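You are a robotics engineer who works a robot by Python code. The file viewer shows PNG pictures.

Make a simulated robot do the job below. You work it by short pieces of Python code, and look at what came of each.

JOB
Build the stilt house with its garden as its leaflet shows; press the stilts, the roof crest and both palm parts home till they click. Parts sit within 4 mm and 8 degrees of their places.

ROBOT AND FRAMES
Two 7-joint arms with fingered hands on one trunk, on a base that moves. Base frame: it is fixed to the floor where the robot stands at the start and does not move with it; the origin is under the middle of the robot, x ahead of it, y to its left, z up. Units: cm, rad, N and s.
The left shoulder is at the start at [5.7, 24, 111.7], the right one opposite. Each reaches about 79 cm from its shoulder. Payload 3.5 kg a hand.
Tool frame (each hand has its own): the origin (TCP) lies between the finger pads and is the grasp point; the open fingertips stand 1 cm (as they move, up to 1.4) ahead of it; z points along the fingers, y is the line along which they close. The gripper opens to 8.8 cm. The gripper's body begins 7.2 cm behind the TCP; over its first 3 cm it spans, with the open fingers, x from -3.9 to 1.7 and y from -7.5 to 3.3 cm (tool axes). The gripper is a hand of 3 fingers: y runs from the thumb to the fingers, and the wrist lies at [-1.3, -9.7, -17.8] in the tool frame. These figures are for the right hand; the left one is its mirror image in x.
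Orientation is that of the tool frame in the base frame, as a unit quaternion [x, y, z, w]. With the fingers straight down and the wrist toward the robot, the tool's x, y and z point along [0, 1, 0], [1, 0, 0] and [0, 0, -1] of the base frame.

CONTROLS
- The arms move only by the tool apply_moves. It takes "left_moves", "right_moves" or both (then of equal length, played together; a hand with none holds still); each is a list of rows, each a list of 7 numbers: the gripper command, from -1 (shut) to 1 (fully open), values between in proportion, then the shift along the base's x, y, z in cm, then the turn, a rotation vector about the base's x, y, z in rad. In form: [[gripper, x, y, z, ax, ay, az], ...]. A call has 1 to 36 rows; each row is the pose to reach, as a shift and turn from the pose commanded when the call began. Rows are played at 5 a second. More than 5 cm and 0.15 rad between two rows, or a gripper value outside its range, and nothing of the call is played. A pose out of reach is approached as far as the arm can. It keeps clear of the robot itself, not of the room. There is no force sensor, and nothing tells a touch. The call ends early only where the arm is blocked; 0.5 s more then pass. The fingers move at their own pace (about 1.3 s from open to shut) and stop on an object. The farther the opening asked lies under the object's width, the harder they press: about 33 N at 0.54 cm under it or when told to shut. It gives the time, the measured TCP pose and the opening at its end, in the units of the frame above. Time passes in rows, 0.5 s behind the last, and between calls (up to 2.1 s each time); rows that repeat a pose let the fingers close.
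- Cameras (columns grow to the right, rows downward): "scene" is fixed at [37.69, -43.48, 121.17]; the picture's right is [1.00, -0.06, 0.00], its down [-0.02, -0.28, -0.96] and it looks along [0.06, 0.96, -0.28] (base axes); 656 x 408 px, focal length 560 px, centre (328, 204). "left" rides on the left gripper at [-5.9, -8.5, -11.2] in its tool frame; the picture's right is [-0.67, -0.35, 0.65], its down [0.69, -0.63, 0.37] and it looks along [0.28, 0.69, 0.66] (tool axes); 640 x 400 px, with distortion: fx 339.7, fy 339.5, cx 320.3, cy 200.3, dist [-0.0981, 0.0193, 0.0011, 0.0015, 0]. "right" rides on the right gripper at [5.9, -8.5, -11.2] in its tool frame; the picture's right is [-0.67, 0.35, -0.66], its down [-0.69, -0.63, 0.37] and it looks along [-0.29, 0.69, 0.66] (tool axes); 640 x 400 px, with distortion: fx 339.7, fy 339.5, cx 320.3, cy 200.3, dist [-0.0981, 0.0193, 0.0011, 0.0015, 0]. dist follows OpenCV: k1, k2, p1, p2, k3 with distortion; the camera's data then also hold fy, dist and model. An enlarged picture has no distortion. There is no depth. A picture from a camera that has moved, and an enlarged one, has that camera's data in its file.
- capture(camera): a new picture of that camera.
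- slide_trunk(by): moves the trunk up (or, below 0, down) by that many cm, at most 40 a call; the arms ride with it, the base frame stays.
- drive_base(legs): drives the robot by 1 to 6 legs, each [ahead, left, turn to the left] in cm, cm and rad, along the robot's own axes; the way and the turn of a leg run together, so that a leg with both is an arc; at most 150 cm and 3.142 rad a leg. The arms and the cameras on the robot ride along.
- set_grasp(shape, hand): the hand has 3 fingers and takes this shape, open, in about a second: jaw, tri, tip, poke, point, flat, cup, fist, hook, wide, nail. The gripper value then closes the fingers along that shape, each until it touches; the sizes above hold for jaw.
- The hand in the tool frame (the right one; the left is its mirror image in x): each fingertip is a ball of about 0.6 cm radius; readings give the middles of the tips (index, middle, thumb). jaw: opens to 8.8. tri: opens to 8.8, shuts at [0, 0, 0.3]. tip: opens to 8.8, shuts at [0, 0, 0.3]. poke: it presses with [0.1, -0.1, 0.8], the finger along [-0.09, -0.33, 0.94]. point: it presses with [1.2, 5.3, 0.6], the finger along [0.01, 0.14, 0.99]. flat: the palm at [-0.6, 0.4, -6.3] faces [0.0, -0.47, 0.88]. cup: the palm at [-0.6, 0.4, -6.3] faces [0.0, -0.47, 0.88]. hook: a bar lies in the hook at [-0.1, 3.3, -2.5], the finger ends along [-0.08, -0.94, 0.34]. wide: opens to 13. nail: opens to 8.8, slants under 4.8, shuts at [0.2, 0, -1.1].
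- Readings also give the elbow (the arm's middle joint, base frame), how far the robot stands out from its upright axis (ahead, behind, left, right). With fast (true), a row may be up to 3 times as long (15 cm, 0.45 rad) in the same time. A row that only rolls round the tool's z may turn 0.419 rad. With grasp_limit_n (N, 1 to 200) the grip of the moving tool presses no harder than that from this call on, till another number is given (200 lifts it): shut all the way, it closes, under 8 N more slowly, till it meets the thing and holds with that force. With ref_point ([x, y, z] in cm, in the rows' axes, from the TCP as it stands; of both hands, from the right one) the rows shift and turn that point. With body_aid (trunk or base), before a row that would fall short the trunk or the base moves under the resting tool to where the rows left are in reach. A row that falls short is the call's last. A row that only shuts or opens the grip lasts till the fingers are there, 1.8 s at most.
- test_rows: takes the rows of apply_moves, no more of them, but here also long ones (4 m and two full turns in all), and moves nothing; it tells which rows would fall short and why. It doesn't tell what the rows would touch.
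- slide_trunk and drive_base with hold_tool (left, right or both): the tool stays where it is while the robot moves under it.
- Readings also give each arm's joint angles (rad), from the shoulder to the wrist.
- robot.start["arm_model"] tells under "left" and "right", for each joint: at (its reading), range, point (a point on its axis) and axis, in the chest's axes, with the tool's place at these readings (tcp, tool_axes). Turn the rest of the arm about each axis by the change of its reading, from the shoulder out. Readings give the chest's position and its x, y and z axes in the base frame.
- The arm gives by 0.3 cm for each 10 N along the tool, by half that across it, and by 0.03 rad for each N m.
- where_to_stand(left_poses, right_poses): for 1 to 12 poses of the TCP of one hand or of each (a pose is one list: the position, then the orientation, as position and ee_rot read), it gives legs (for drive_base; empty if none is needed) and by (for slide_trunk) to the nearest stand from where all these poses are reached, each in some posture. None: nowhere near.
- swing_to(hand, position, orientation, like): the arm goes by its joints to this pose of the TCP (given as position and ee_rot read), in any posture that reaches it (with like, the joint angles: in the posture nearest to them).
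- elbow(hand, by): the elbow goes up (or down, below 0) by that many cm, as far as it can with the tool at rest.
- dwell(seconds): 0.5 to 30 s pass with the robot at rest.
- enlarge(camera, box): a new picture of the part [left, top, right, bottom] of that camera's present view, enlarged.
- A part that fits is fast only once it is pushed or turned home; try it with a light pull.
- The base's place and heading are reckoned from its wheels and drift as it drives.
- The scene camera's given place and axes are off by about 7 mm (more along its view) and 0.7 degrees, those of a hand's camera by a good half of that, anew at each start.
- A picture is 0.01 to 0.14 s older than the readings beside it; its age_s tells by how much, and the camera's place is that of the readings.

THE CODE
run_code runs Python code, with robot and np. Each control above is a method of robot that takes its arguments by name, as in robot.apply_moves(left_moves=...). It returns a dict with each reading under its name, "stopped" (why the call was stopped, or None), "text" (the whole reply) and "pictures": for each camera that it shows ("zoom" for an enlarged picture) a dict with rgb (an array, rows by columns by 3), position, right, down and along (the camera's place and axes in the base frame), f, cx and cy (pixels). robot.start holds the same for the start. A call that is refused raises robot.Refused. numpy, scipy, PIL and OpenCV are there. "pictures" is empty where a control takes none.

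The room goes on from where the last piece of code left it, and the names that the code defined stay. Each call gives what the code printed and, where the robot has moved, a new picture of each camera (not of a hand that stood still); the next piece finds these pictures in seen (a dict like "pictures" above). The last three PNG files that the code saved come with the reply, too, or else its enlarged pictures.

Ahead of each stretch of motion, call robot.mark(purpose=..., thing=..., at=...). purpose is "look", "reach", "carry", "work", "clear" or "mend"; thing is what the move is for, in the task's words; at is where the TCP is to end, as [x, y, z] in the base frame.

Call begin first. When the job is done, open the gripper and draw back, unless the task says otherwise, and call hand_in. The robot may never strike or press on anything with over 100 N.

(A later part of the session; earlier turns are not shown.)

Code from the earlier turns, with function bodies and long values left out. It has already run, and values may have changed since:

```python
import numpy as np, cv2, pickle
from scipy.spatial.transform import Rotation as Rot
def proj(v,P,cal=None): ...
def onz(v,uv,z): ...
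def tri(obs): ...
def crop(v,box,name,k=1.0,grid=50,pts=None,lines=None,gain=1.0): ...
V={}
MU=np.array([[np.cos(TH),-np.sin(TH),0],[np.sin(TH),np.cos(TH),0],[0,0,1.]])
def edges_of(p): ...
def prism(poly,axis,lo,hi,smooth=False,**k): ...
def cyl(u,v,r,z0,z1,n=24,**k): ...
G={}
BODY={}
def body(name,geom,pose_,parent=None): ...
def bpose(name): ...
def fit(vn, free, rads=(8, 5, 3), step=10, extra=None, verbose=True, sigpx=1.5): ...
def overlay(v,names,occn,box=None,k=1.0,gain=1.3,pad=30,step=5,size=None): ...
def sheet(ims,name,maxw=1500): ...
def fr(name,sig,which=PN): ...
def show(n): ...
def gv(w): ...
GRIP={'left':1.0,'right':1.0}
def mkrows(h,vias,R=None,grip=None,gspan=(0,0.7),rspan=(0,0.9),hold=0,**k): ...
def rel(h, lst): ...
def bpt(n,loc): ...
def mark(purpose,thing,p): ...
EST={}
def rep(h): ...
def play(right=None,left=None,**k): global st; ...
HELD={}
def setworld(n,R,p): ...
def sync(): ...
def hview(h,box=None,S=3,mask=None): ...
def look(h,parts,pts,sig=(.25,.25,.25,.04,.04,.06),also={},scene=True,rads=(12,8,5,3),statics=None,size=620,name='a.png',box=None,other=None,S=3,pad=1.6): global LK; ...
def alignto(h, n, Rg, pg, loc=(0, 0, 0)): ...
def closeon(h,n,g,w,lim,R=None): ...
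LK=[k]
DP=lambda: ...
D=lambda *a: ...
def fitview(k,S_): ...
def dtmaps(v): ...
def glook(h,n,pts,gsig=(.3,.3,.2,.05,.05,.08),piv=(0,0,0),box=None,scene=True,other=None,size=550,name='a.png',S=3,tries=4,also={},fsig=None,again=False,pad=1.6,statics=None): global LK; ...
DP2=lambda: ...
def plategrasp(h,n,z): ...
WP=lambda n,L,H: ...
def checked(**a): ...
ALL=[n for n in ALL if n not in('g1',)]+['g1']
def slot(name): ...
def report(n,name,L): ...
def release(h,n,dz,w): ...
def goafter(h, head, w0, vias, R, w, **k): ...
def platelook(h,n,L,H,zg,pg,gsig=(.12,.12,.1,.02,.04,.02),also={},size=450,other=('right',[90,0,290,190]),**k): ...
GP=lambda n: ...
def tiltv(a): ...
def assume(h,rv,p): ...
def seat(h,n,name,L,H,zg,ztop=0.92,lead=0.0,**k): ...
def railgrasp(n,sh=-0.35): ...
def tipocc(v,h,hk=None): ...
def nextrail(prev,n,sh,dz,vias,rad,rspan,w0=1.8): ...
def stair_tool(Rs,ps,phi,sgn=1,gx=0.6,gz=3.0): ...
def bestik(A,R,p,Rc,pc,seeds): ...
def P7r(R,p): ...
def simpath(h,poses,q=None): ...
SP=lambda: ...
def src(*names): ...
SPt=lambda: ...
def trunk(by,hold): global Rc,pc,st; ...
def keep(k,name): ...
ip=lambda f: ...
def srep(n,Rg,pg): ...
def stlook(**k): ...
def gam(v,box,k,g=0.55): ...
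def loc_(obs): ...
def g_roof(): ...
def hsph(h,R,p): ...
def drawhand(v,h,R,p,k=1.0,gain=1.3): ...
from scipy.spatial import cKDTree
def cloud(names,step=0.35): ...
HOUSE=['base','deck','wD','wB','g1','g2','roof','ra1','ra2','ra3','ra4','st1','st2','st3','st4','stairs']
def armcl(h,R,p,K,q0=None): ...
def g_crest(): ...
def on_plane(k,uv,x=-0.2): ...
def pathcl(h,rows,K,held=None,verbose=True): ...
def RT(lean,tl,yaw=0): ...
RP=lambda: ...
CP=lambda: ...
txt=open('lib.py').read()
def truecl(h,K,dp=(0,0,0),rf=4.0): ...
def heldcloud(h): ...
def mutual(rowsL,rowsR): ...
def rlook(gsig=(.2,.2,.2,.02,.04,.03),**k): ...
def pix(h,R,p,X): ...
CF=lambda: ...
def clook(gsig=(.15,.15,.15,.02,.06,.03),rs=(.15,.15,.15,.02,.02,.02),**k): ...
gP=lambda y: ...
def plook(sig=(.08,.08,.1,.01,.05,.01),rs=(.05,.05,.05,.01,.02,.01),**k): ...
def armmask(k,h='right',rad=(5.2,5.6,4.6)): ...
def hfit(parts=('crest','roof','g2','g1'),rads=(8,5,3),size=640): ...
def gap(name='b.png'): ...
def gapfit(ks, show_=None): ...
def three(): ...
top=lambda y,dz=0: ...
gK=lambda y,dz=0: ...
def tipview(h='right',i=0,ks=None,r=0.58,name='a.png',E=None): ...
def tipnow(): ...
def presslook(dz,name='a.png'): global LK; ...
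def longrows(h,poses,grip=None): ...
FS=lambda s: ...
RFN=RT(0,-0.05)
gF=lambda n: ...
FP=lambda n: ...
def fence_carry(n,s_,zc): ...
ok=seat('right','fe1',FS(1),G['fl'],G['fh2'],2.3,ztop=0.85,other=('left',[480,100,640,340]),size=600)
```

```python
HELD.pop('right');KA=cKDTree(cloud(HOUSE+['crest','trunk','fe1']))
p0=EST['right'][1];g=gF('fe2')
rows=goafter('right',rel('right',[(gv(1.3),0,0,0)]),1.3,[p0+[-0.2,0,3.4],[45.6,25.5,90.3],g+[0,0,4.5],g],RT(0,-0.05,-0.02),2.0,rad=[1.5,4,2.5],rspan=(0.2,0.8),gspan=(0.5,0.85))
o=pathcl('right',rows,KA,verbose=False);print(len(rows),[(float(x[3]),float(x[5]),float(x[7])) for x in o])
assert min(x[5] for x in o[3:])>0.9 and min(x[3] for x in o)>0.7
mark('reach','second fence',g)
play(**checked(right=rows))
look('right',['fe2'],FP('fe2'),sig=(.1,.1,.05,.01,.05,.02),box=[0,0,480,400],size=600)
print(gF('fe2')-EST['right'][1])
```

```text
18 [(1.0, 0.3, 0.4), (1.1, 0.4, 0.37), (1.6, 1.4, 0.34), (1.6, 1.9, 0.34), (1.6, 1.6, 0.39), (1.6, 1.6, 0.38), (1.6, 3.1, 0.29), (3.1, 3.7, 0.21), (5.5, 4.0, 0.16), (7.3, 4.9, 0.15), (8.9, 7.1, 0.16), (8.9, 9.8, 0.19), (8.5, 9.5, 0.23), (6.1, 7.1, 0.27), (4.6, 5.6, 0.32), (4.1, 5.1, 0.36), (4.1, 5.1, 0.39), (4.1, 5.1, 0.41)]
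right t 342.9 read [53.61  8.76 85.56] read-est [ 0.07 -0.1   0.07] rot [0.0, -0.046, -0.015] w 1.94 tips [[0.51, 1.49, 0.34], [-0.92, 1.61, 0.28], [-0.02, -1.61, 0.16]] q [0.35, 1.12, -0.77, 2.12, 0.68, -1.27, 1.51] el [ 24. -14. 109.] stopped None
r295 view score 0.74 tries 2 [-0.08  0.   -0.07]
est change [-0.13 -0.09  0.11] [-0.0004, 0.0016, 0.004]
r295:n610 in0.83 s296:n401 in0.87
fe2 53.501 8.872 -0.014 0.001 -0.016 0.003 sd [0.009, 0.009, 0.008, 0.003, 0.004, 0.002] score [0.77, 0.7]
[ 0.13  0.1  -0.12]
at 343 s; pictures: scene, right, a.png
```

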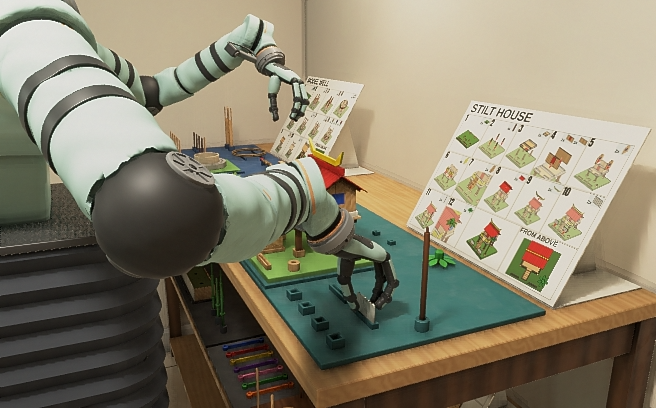

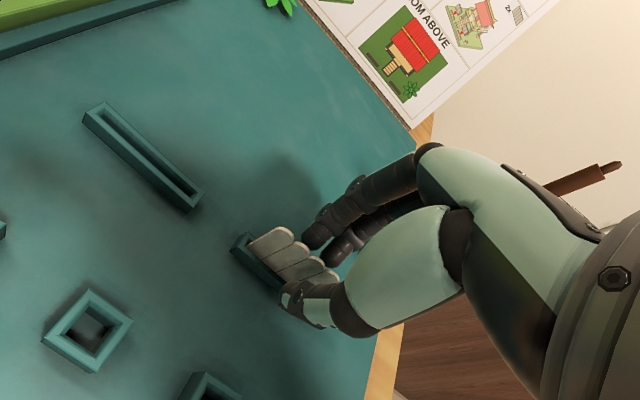

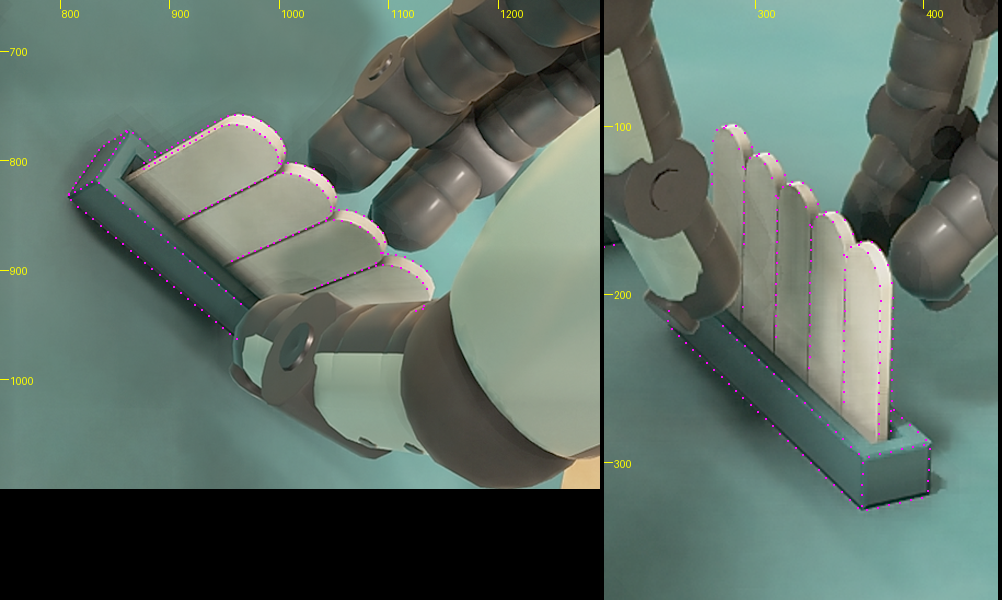

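```python
keep(hview('right',[530,140,640,220],S=6),'rT');V['rT'].d=V[LK[0]].d.copy()
closeon('right','fe2',gF('fe2')+[0.04,0,0],1.6,6,R=RT(0,-0.05,-0.02))
glook('right','fe2',FP('fe2'),gsig=(.08,.08,.06,.02,.06,.04),piv=(0,0,2.3),box=[0,0,480,400],size=500,tries=2,name='b.png')
fence_carry('fe2',-1,90.0)
```

```text
right t 345.4 read [53.73  8.85 85.46] read-est [ 0.15 -0.01 -0.02] rot [-0.004, -0.051, -0.025] w 0.0 tips [[0.49, 0.37, 0.24], [-0.85, 0.45, 0.43], [0.04, -0.63, 0.31]] q [0.36, 1.1, -0.77, 2.11, 0.68, -1.28, 1.52] el [ 25. -13. 108.] stopped None
r298 view score 0.75 tries 1 [-0.12  0.18 -0.01]
est change [ 0.04 -0.01 -0.04] [-0.0013, 0.0015, -0.0051]
search [0.76 0.76] [0.07, 0.014, 0.053, -0.006, 0.068, -0.011]
est change [0. 0. 0.] [0.0, 0.0, 0.0]
r298:n623 in0.86 s299:n387 in0.84
fe2 53.449 8.849 -0.023 -0.011 0.058 -0.017 sd [0.011, 0.01, 0.011, 0.003, 0.005, 0.004] score [0.86, 0.73]
in hand [-0.02 -0.29  2.59] [-0.011, 0.106, 0.008]
13 [(4.1, 5.8, 6.0, 0.38), (4.2, 5.9, 6.1, 0.34), (5.3, 6.9, 7.0, 0.3), (7.5, 9.1, 9.0, 0.26), (8.3, 10.2, 8.1, 0.21), (8.5, 7.7, 5.5, 0.17), (7.7, 5.5, 3.4, 0.14), (6.4, 4.2, 2.8, 0.14), (4.5, 4.0, 2.3, 0.17), (3.0, 3.9, 2.3, 0.2), (2.3, 3.7, 2.0, 0.24), (1.7, 2.7, 1.1, 0.27), (1.5, 2.1, 0.5, 0.29)]
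right t 348.2 read [45.77 31.01 88.24] read-est [ 0.1   0.16 -0.  ] rot [0.011, -0.114, -0.007] w 0.0 tips [[0.52, 0.6, 0.41], [-0.94, 0.54, 0.29], [0.1, -0.48, 0.18]] q [0.46, 0.44, -1.06, 2.24, 0.59, -2.17, 1.98] el [29.  2. 96.] stopped None
r300 view score 0.6 tries 8 [-0.16 -0.07 -0.01]
l302 view score 0.63 tries 8 [ 0.11  0.05 -0.07]
est change [0.07 0.16 0.01] [-0.0002, -0.0066, -0.0026]
search [0.63 0.63] [0.047, 0.054, -0.02, -0.037, -0.023, -0.058]
est change [0. 0. 0.] [0.0, 0.0, 0.0]
r300:n2631 in0.76 s301:n902 in0.72 l302:n1822 in0.77
fe2 45.826 30.991 2.770 -0.041 -0.032 -0.059 sd [0.004, 0.005, 0.006, 0.002, 0.002, 0.002] score [0.8, 0.57, 0.53]
in hand [-0.05 -0.2   2.62] [-0.053, 0.08, -0.047]
ends vs slot [[0.03, 0.13, 1.44], [0.33, 0.12, 1.25]] rot [-0.04, -0.032, -0.061]
at 348 s; pictures: scene, right, b.png, a.png
```

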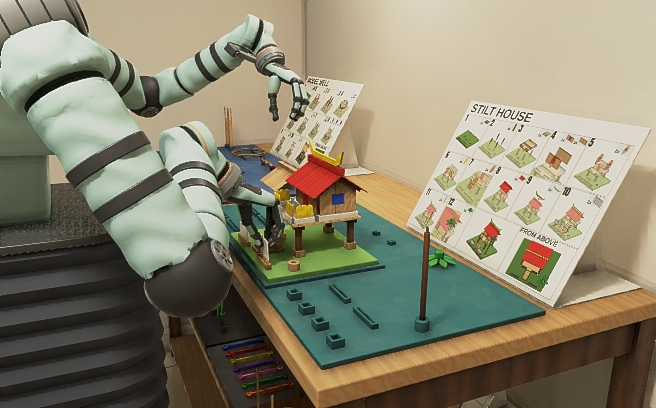

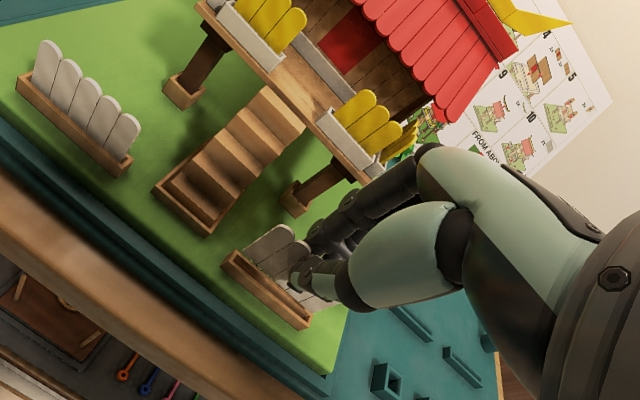

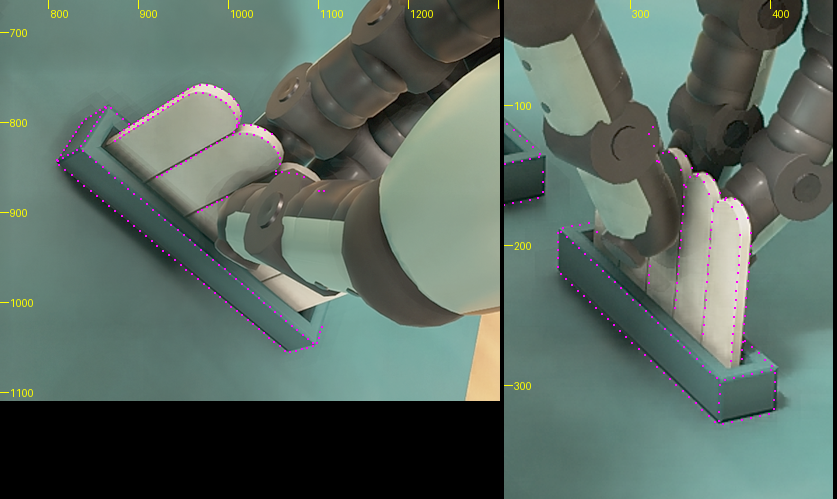

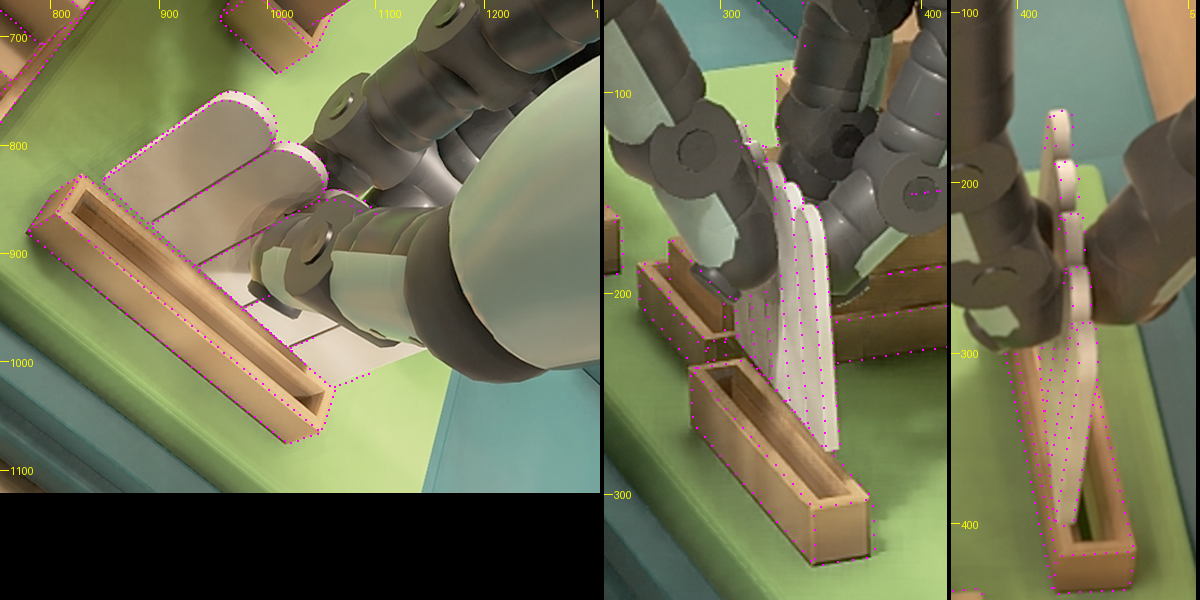

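```python
ok=seat('right','fe2',FS(-1),G['fl'],G['fh2'],2.3,ztop=0.85,other=('left',[480,100,640,340]),size=600);print(ok)
```

```text
ends vs slot [[0.03, 0.13, 1.44], [0.33, 0.12, 1.25]] rot [-0.04, -0.032, -0.061]
right t 349.0 read [45.69 30.69 88.03] read-est [ 0.05 -0.08  0.05] rot [0.052, -0.078, 0.052] w 0.0 tips [[0.52, 0.6, 0.41], [-0.94, 0.54, 0.29], [0.1, -0.48, 0.18]] q [0.48, 0.52, -1.06, 2.26, 0.62, -2.05, 1.93] el [30.  1. 98.] stopped None
r303 view score 0.61 tries 8 [-0.09  0.04 -0.07]
l305 view score 0.63 tries 8 [ 0.11  0.04 -0.06]
est change [-0.03 -0.04  0.02] [-0.0006, 0.001, 0.0024]
search [0.67 0.67] [0.01, -0.006, -0.018, 0.001, -0.002, 0.001]
est change [0. 0. 0.] [0.0, 0.0, 0.0]
r303:n2500 in0.77 s304:n842 in0.72 l305:n1815 in0.77
fe2 45.621 30.827 2.514 -0.001 -0.002 0.002 sd [0.004, 0.005, 0.006, 0.002, 0.002, 0.001] score [0.85, 0.64, 0.57]
in hand [-0.05 -0.19  2.62] [-0.054, 0.078, -0.049]
ends vs slot [[-0.02, -0.04, 1.09], [-0.03, -0.04, 1.08]] rot [-0.001, -0.001, 0.0]
right t 350.5 read [45.74 30.6  87.62] read-est [ 0.1  -0.18  0.02] rot [0.051, -0.077, 0.052] w 0.0 tips [[0.52, 0.6, 0.41], [-1.0, 0.55, 0.46], [0.1, -0.48, 0.18]] q [0.48, 0.52, -1.07, 2.26, 0.61, -2.03, 1.93] el [29.  0. 98.] stopped None
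r306 view score 0.62 tries 8 [-0.17  0.03 -0.04]
l308 view score 0.63 tries 8 [ 0.11  0.05 -0.06]
est change [-0.03 -0.02 -0.05] [-0.0011, -0.0001, -0.0002]
search [0.62 0.63] [-0.008, 0.001, -0.012, 0.041, 0.023, 0.005]
est change [0. 0. 0.] [0.0, 0.0, 0.0]
r306:n2448 in0.77 s307:n739 in0.73 l308:n1794 in0.78
fe2 45.555 30.936 2.045 0.040 0.021 0.007 sd [0.006, 0.005, 0.008, 0.002, 0.003, 0.002] score [0.83, 0.69, 0.46]
in hand [ 0.04 -0.24  2.64] [-0.012, 0.098, -0.046]
ends vs slot [[-0.08, 0.07, 0.52], [-0.1, 0.07, 0.72]] rot [0.04, 0.022, 0.005]
right t 351.7 read [45.83 30.71 86.93] read-est [ 0.19 -0.05 -0.  ] rot [0.013, -0.1, 0.054] w 0.0 tips [[0.52, 0.6, 0.41], [-0.94, 0.43, 0.42], [0.06, -0.56, 0.18]] q [0.49, 0.51, -1.11, 2.23, 0.57, -2.05, 1.94] el [29.  1. 97.] stopped None
r309 view score 0.62 tries 8 [-0.16 -0.05 -0.11]
l311 view score 0.63 tries 8 [ 0.11  0.04 -0.07]
est change [ 0.03  0.01 -0.01] [0.0007, -0.0036, 0.0046]
search [0.69 0.68] [0.014, 0.008, 0.059, -0.02, 0.037, -0.003]
est change [0. 0. 0.] [0.0, 0.0, 0.0]
r309:n2426 in0.78 s310:n568 in0.77 l311:n1769 in0.76
fe2 45.581 30.825 1.464 -0.016 0.040 -0.003 sd [0.01, 0.008, 0.008, 0.003, 0.004, 0.002] score [0.84, 0.69, 0.6]
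in hand [ 0.02 -0.34  2.58] [-0.028, 0.143, -0.055]
ends vs slot [[-0.08, -0.04, 0.08], [-0.06, -0.04, -0.0]] rot [-0.016, 0.041, -0.004]
True
at 352 s; pictures: scene, right, b.png
```

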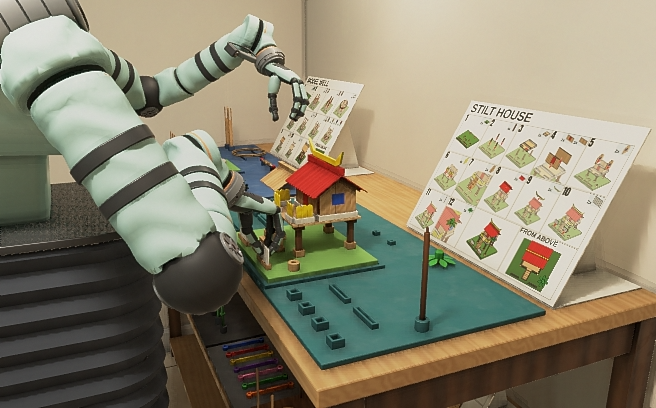

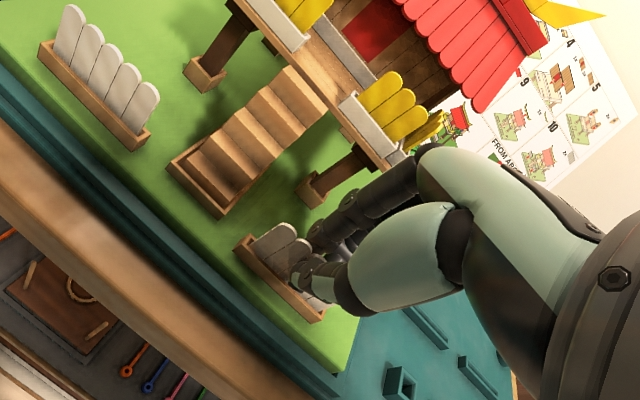

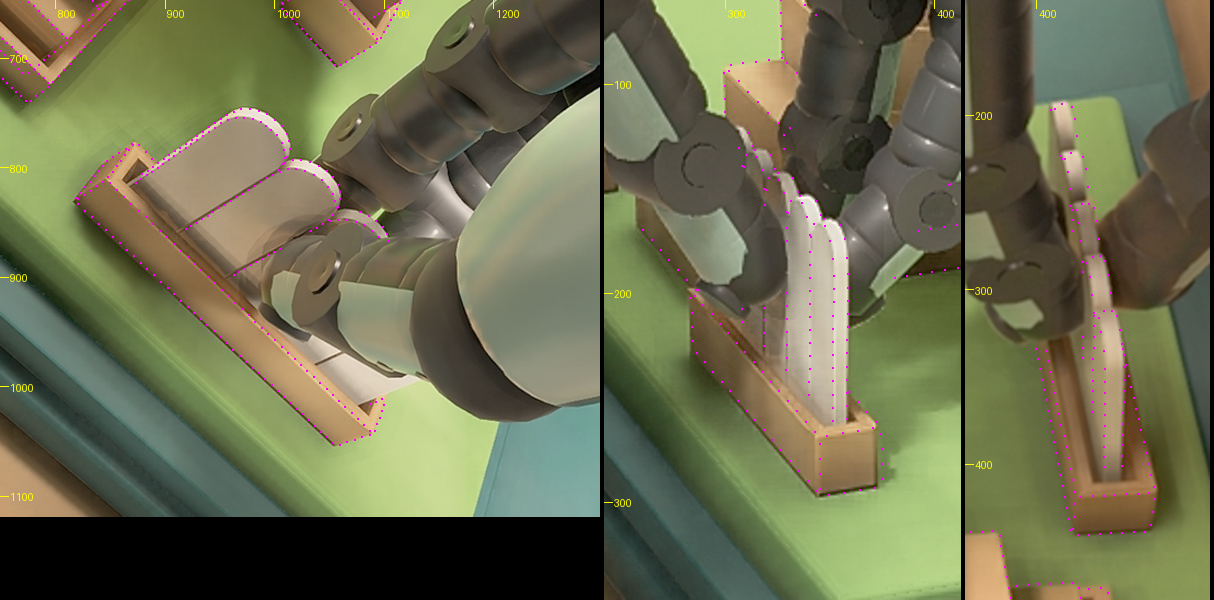

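```python
print(show('trunk'),show('htr'))
for q in BODY['trunk']['geom'](): print(q.v.min(0),q.v.max(0),len(q.v))
print(txt[txt.find('def cyl('):txt.find('def cyl(')+900])
def around(k,P,pad,size,gain=1.3):
    uv=proj(V[k],np.array(P)@MU.T);b=[*(uv.min(0)-pad),*(uv.max(0)+pad)];kk=min(size/(b[2]-b[0]),size/(b[3]-b[1]))
    return crop(V[k],b,None,kk,grid=20 if kk>3 else 50,gain=gain)
box3=lambda c,r,z0,z1:[[c[0]+a*r,c[1]+b*r,z] for a in(-1,1) for b in(-1,1) for z in(z0,z1)]
ims=[around('s0',box3((59.14,3.45),.6,96,98),8,500),around('rT',box3((59.14,3.45),.6,96,98),8,600),around('rP',box3((49.45,26.57),1,84.3,85.6),8,600),
     around('sG',box3((74.9,22.5),2.5,82.9,85.6),4,900),around('rH',box3((74.9,22.5),2.5,82.9,85.6),4,800)]
sheet(ims,'a.png',1800)
```

```text
trunk 59.263 3.360 0.000 0.000 0.000 0.000 htr 59.237 3.366 0.000 0.000 0.000 0.000
[-0.39 -0.39  0.  ] [ 0.39  0.39 14.  ] 48
(u, v, r, z0, z1, n=24, **k)
    for a,b in zip(PN,[p[0],p[1],p[2],rv[0],rv[1],np.arctan2(Ry[1,0],Ry[0,0])]): G[na
at 352 s; pictures: a.png
```

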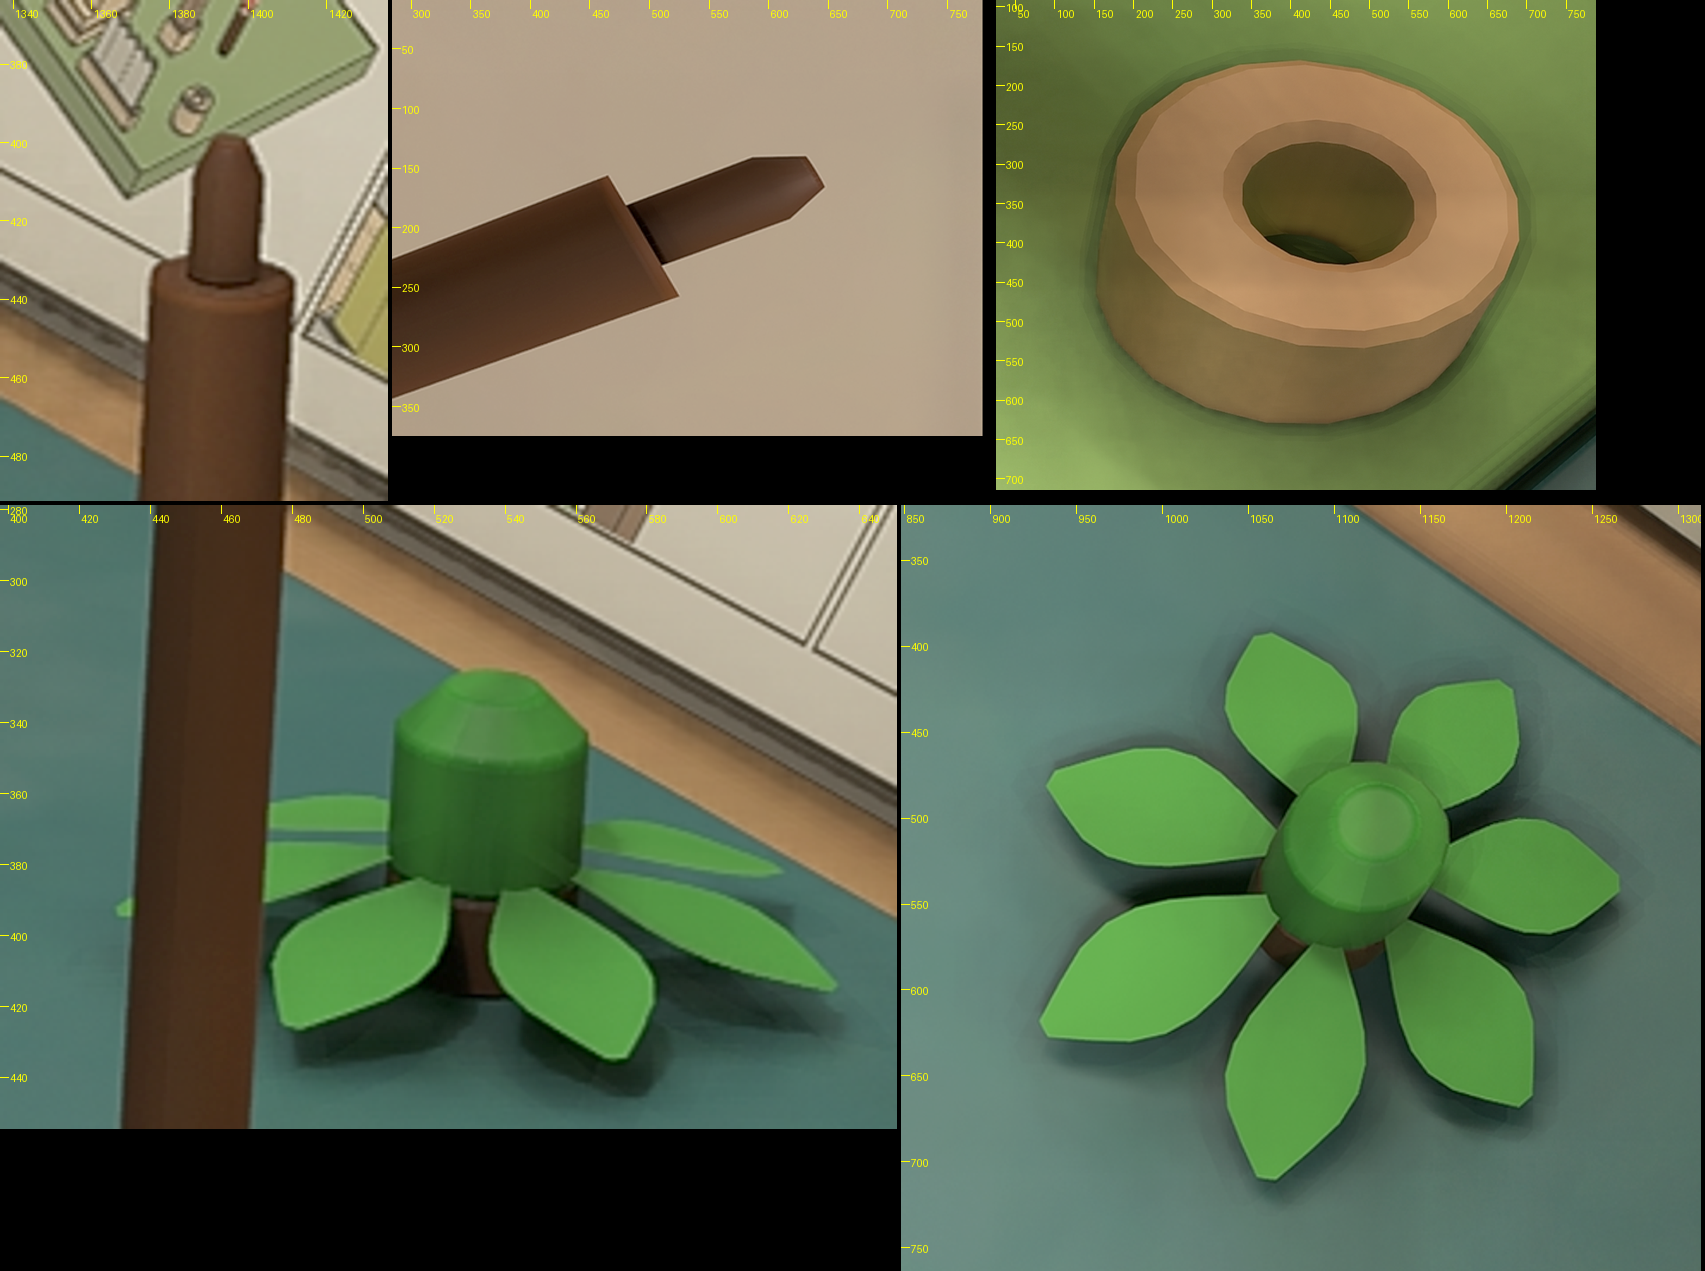

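```python
def frustum(r0,r1,z0,z1,n=24,**k):
    q=cyl(0,0,1.0,z0,z1,n,**k);q.v=q.v.copy();top_=np.abs(q.v[:,2]-z1)<1e-9
    q.v[top_,:2]*=r1;q.v[~top_,:2]*=r0;return q
G.update(pinr=0.2,pinl=0.9,kr=0.72,kz0=1.0,kz1=2.1,kz2=2.5,kr2=0.35,kR=2.9,kw=0.55,klz0=1.05,klz1=0.45,km=1.9)
def g_trunk():
    g=G;L=g['tL'];return [frustum(g['tr'],g['tr'],0,L),frustum(g['pinr'],g['pinr'],L,L+g['pinl']-0.25,16),frustum(g['pinr'],0.1,L+g['pinl']-0.25,L+g['pinl'],16)]
BODY['trunk']['geom']=g_trunk
def g_crown():
    g=G;o=[frustum(g['kr'],g['kr'],0,g['kz1']),frustum(g['kr'],g['kr2'],g['kz1'],g['kz2'])]
    m,w,R=g['km'],g['kw'],g['kR']
    half=[(0.72,0.14),(0.72+(m-0.72)*0.62,w*0.85),(m,w),(m+(R-m)*0.4,w*0.8),(R,0.07)]
    P=[(a,-b) for a,b in half]+[(a,b) for a,b in half[::-1]]
    for i in range(7):
        q=prism(np.array(P),2,-0.03,0);v=q.v.copy();top_=v[:,2]>-0.01
        q.use=[e for e in edges_of(q) if top_[e[0]] and top_[e[1]]]
        v[:,2]+=g['klz0']+(g['klz1']-g['klz0'])*(v[:,0]-0.72)/(R-0.72)
        q.v=v@Rot.from_rotvec([0,0,-np.pi/2+i*2*np.pi/7]).as_matrix().T;o.append(q)
    return o
Xc,_=tri([(V['sG'],(535,330)),(V['rH'],(1123,502))]);Xc=MU.T@Xc;print(Xc,_)
Xl,_=tri([(V['sG'],(572,434)),(V['rH'],(1211,667))]);Xl=MU.T@Xl;print(Xl-Xc,_)
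tips_=[(1061,392),(1202,422),(1266,538),(1211,667),(1062,710),(931,622),(935,476)]
T=np.array([MU.T@onz(V['rH'],t,Xl[2]) for t in tips_]);c=T.mean(0);an=np.arctan2(T[:,1]-c[1],T[:,0]-c[0]);print(c,np.linalg.norm(T-c,axis=1),np.degrees(an))
yw=np.angle(np.exp(7j*(an+np.pi/2)).mean())/7;print(yw)
Rk,pk=bpose('kit');body('crown',g_crown,[0,0,0],'kit');setworld('crown',Rot.from_rotvec([0,0,yw]).as_matrix(),np.array([Xc[0],Xc[1],82.865]))
G['kz2']=Xc[2]-82.865;G['kz1']=G['kz2']-0.4;G['klz1']=Xl[2]-82.865
ks=['sG','rH','rG']
free={**fr('crown',(.1,.1,0,0,0,.05)),**{k:(None,.1) for k in ('kr','kz1','kz2','kr2','kR','kw','klz0','klz1','km')}}
for k in ks[1:]: free.update({f'view:{k}:{i}':(None,0.001 if i<3 else 0.15) for i in range(6)})
sd=fit({k:(['crown'],['crown','trunk']) for k in ks},free,rads=(16,12,8,6,4,3),step=5)
print(show('crown'),{k:round(G[k],3) for k in ('kr','kz1','kz2','kr2','kR','kw','klz0','klz1','km')})
sheet([overlay(V[k],['crown'],['crown','trunk'],size=640,step=5,gain=1.2,pad=15) for k in ks],'a.png',1950)
```

```text
[75.25 22.41 85.34] [0.04880275604904801, 0.04880275604903946]
[-0.7  -2.97 -2.04] [0.006441429453077498, 0.0064414294530806835]
[75.31 22.35 83.29] [3.01 3.02 2.98 3.02 3.01 3.   3.02] [  50.11   -1.03  -52.3  -104.32 -154.82  153.24  102.01]
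-0.24212145043119704
sG:n203 in0.90 rH:n514 in0.92 rG:n380 in0.58
crown 75.256 22.406 0.007 0.000 -0.000 -0.236 {'kr': 0.795, 'kz1': 2.095, 'kz2': 2.451, 'kr2': 0.358, 'kR': 3.027, 'kw': 0.659, 'klz0': 1.038, 'klz1': 0.423, 'km': 2.074}
at 352 s; pictures: a.png
```

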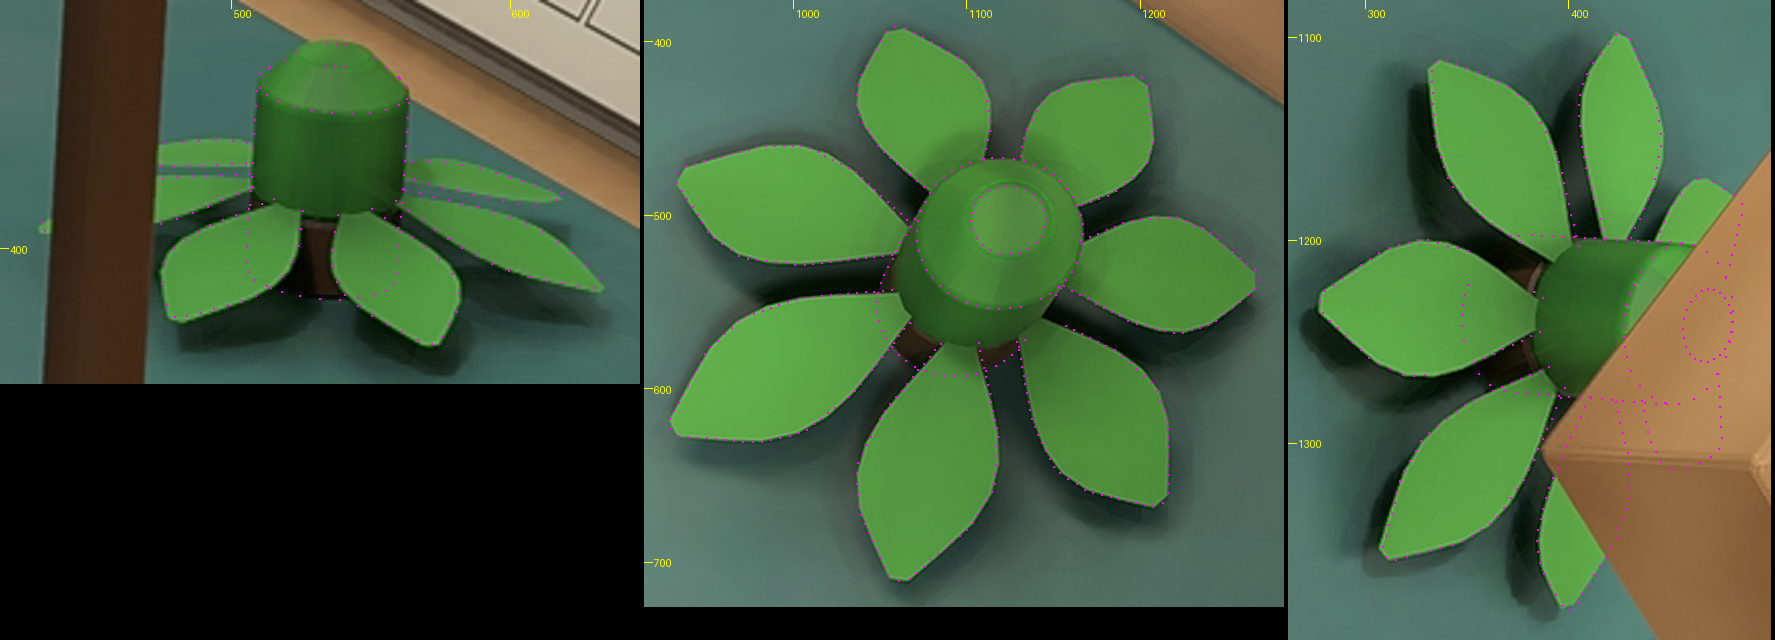

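```python
HELD.pop('right');ALL.append('crown') if 'crown' not in ALL else None
setworld('fe2',*FS(-1));KA=cKDTree(cloud(HOUSE+['crest','trunk','fe1','fe2']))
p0=EST['right'][1];gT=lambda z=13.0:bpt('trunk',[0.05,0.0,z]);g=gT()+[0,0,0.0]
RTR=RT(0,-0.05)
rows=goafter('right',rel('right',[(gv(1.3),0,0,0)]),1.3,[p0+[-0.1,0,3.2],[46.5,24,91],[56,9,99.5],g+[0,0,3.4],g],RTR,4.5,rad=[1.5,3,3,1.5],rspan=(0.2,0.8),gspan=(0.35,0.8))
o=pathcl('right',rows,KA,verbose=False);print(len(rows),[(float(x[3]),float(x[5]),float(x[7])) for x in o])
assert min(x[5] for x in o[3:])>0.9 and min(x[3] for x in o)>0.7
mark('reach','palm trunk',g)
play(**checked(right=rows))
st=robot.set_grasp(shape='tri',hand='right');GRIP['right']=1.0;rep('right')
play(right=rel('right',[(gv(2.2),0,0,0)]),grasp_limit_n=5)
TP=lambda:[bpt('trunk',[x,x,z]) for x in(-1,1) for z in(0,15)]
look('right',['trunk'],TP(),sig=(.1,.1,.03,.02,.02,0),box=[0,0,480,400],size=800)
def tipsin(n,h='right'):
    Rt,pt=EST[h];Rq,pq=bpose(n);print('TCP',(Rq.T@(pt-pq)).round(2),'tips',[(Rq.T@(Rt@np.array(t)+pt-pq)).round(2).tolist() for t in st[h+'_fingertips']])
tipsin('trunk')
```

```text
17 [(1.3, 0.5, 0.3), (1.4, 0.5, 0.28), (2.1, 1.3, 0.23), (2.7, 1.8, 0.19), (4.4, 3.0, 0.15), (6.9, 5.5, 0.11), (8.7, 7.9, 0.1), (11.1, 10.8, 0.11), (10.9, 11.3, 0.13), (8.4, 8.2, 0.18), (6.2, 5.3, 0.23), (4.5, 2.7, 0.31), (3.7, 1.6, 0.38), (3.5, 2.1, 0.43), (2.5, 1.8, 0.46), (1.7, 1.7, 0.47), (1.4, 1.7, 0.48)]
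right t 356.8 read [59.41  3.12 95.93] read-est [ 0.09 -0.23  0.07] rot [0.003, -0.047, -0.002] w 4.35 tips [[0.54, 2.75, 0.35], [-0.91, 2.94, 0.39], [-0.05, -2.88, 0.16]] q [0.44, 1.23, -0.48, 2.04, 1.12, -1.31, 1.21] el [ 26. -15. 113.] stopped None
right t 357.7 read [59.4   3.13 95.92] read-est [ 0.08 -0.22  0.06] rot [0.003, -0.047, -0.002] w 8.24 tips [[0.69, 4.97, 0.28], [-0.66, 4.94, 0.24], [0.02, -5.0, 0.12]] q [0.44, 1.23, -0.48, 2.04, 1.12, -1.31, 1.21] el [ 26. -15. 113.] stopped None
right t 359.3 read [59.4   3.13 95.92] read-est [ 0.08 -0.22  0.06] rot [0.003, -0.047, -0.002] w 2.14 tips [[0.7, 1.69, 0.32], [-0.71, 1.65, 0.29], [0.0, -1.71, 0.29]] q [0.44, 1.23, -0.48, 2.04, 1.12, -1.31, 1.21] el [ 26. -15. 113.] stopped None
r312 view score 0.72 tries 1 [-0.06  0.04 -0.05]
est change [-0.05 -0.05 -0.01] [0.0034, 0.0014, -0.0018]
r312:n537 in0.86 s313:n327 in0.83
trunk 59.263 3.376 0.008 0.002 -0.000 0.000 sd [0.009, 0.008, 0.01, 0.001, 0.001, 0.0] score [0.78, 0.87]
TCP [ 0.01 -0.05 12.97] tips [[1.72, 0.64, 12.74], [1.67, -0.77, 12.76], [-1.68, -0.05, 12.6]]
at 359 s; pictures: scene, right, a.png
```

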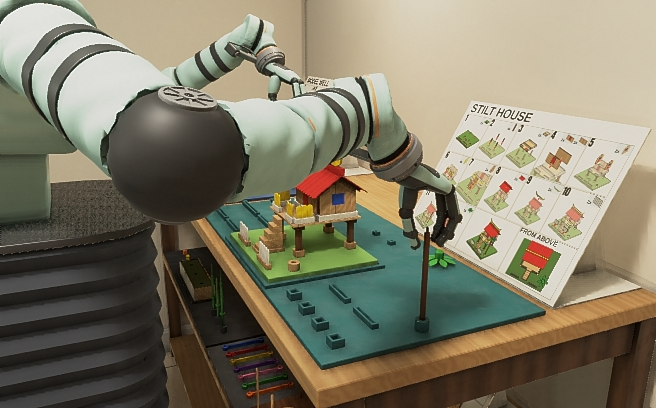

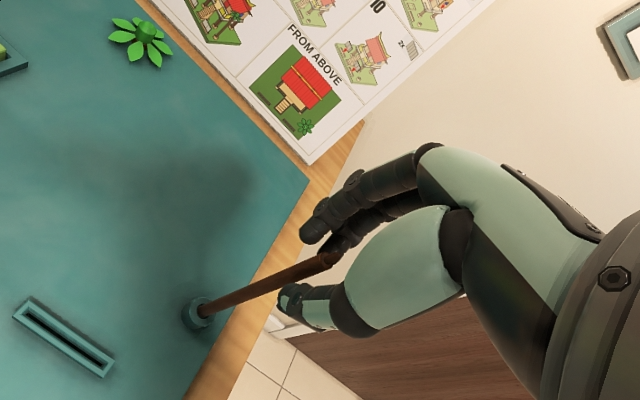

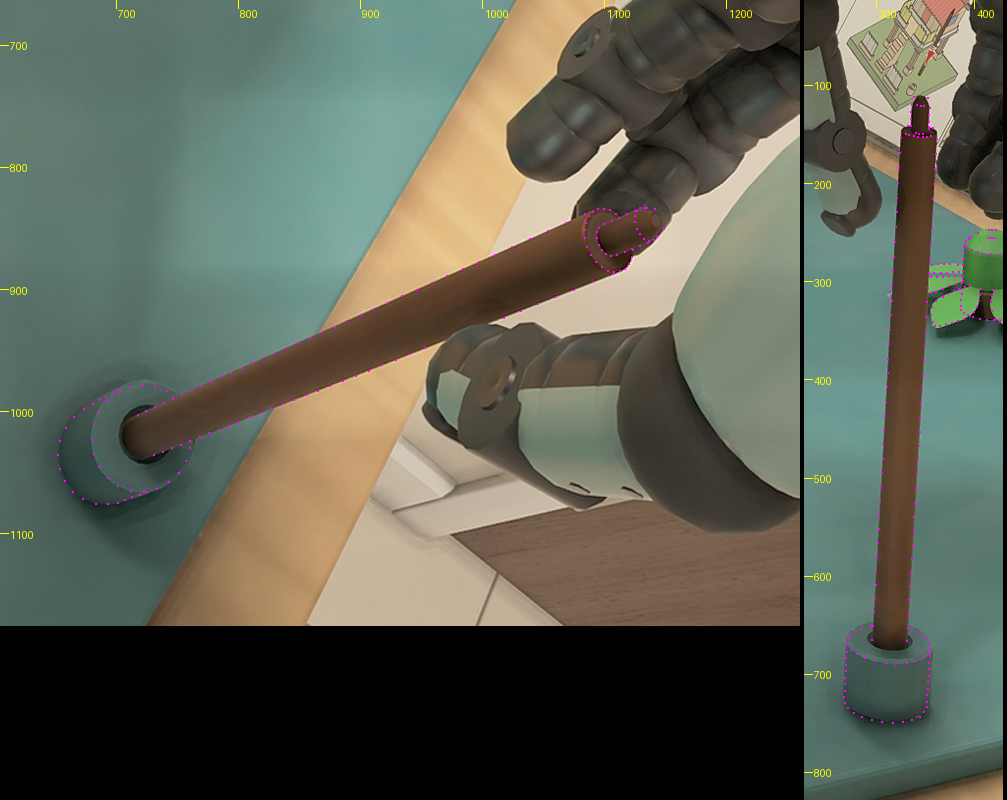

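```python
closeon('right','trunk',EST['right'][1]+[0,0.06,0],1.6,5)
def tlook(gsig=(.1,.1,.08,.03,.03,0.001),pts=None,**k):
    sync();glook('right','trunk',pts or TP(),gsig=gsig,piv=(0,0,12.7),box=[0,0,480,400],size=800,tries=2,**k);tipsin('trunk')
tlook()
```

```text
right t 361.4 read [59.41  3.12 95.92] read-est [ 0.13 -0.23  0.08] rot [0.003, -0.047, -0.002] w 0.26 tips [[0.85, 0.63, 0.28], [-0.71, 0.47, 0.31], [-0.02, -0.58, 0.19]] q [0.44, 1.23, -0.48, 2.04, 1.12, -1.31, 1.21] el [ 26. -15. 113.] stopped None
r314 view score 0.72 tries 1 [-0.01 -0.   -0.04]
est change [ 0.02 -0.06  0.03] [-0.0007, 0.0011, -0.0002]
search [0.74 0.74] [0.236, 0.087, 0.074, -0.005, 0.021, 0.0]
est change [0. 0. 0.] [0.0, 0.0, 0.0]
r314:n524 in0.88 s315:n313 in0.83
trunk 59.224 3.344 0.084 -0.003 0.022 -0.000 sd [0.009, 0.008, 0.01, 0.001, 0.001, 0.001] score [0.8, 0.86]
in hand [-0.01 -0.67 12.87] [-0.007, 0.07, 0.002]
TCP [-0.23 -0.08 12.89] tips [[0.42, 0.77, 12.66], [0.26, -0.79, 12.61], [-0.8, -0.1, 12.66]]
at 361 s; pictures: scene, right, a.png
```

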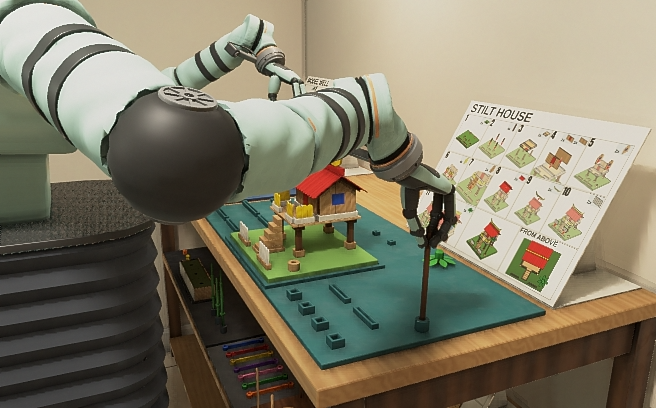

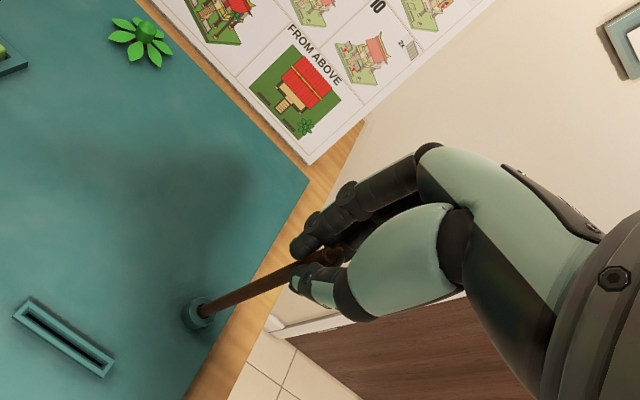

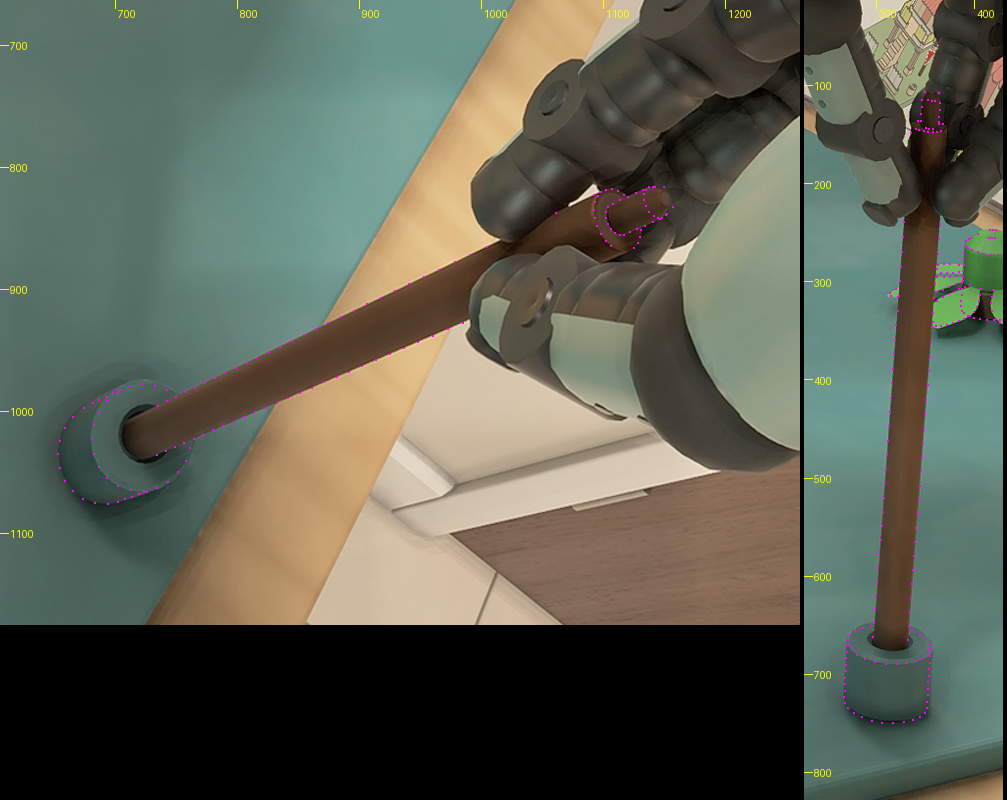

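```python
mark('carry','palm trunk',bpt('base',[G['pu'],G['pv'],13]))
play(**checked(right=rel('right',[(-1,-0.08,0,0.15),(-1,-0.16,0,0.6),(-1,-0.2,0,1.3),(-1,-0.2,0,2.2),(-1,-0.2,0,3.0),(-1,-0.2,0,3.5)])))
tlook(gsig=(.15,.15,.15,.06,.06,0.001))
```

```text
right t 362.9 read [59.18  3.24 99.27] read-est [ 0.1  -0.05 -0.06] rot [0.001, -0.048, -0.002] w 0.01 tips [[0.85, 0.63, 0.28], [-0.71, 0.47, 0.31], [-0.02, -0.58, 0.19]] q [0.48, 1.29, -0.45, 2.08, 1.23, -1.36, 1.24] el [ 26. -15. 115.] stopped None
r316 view score 0.75 tries 1 [ 0.    0.09 -0.08]
est change [0.02 0.02 0.09] [-0.0015, 0.0014, -0.0005]
search [0.74 0.74] [0.009, 0.022, -0.065, -0.008, -0.019, -0.0]
est change [0. 0. 0.] [0.0, 0.0, 0.0]
r316:n538 in0.87 s317:n289 in0.85
trunk 59.289 3.256 3.570 -0.012 0.003 -0.001 sd [0.007, 0.008, 0.011, 0.001, 0.001, 0.001] score [0.76, 0.81]
in hand [-0.1  -0.42 12.94] [-0.016, 0.051, 0.002]
TCP [-0.25 -0.1  12.95] tips [[0.4, 0.75, 12.72], [0.24, -0.81, 12.65], [-0.82, -0.12, 12.73]]
at 363 s; pictures: scene, right, a.png
```

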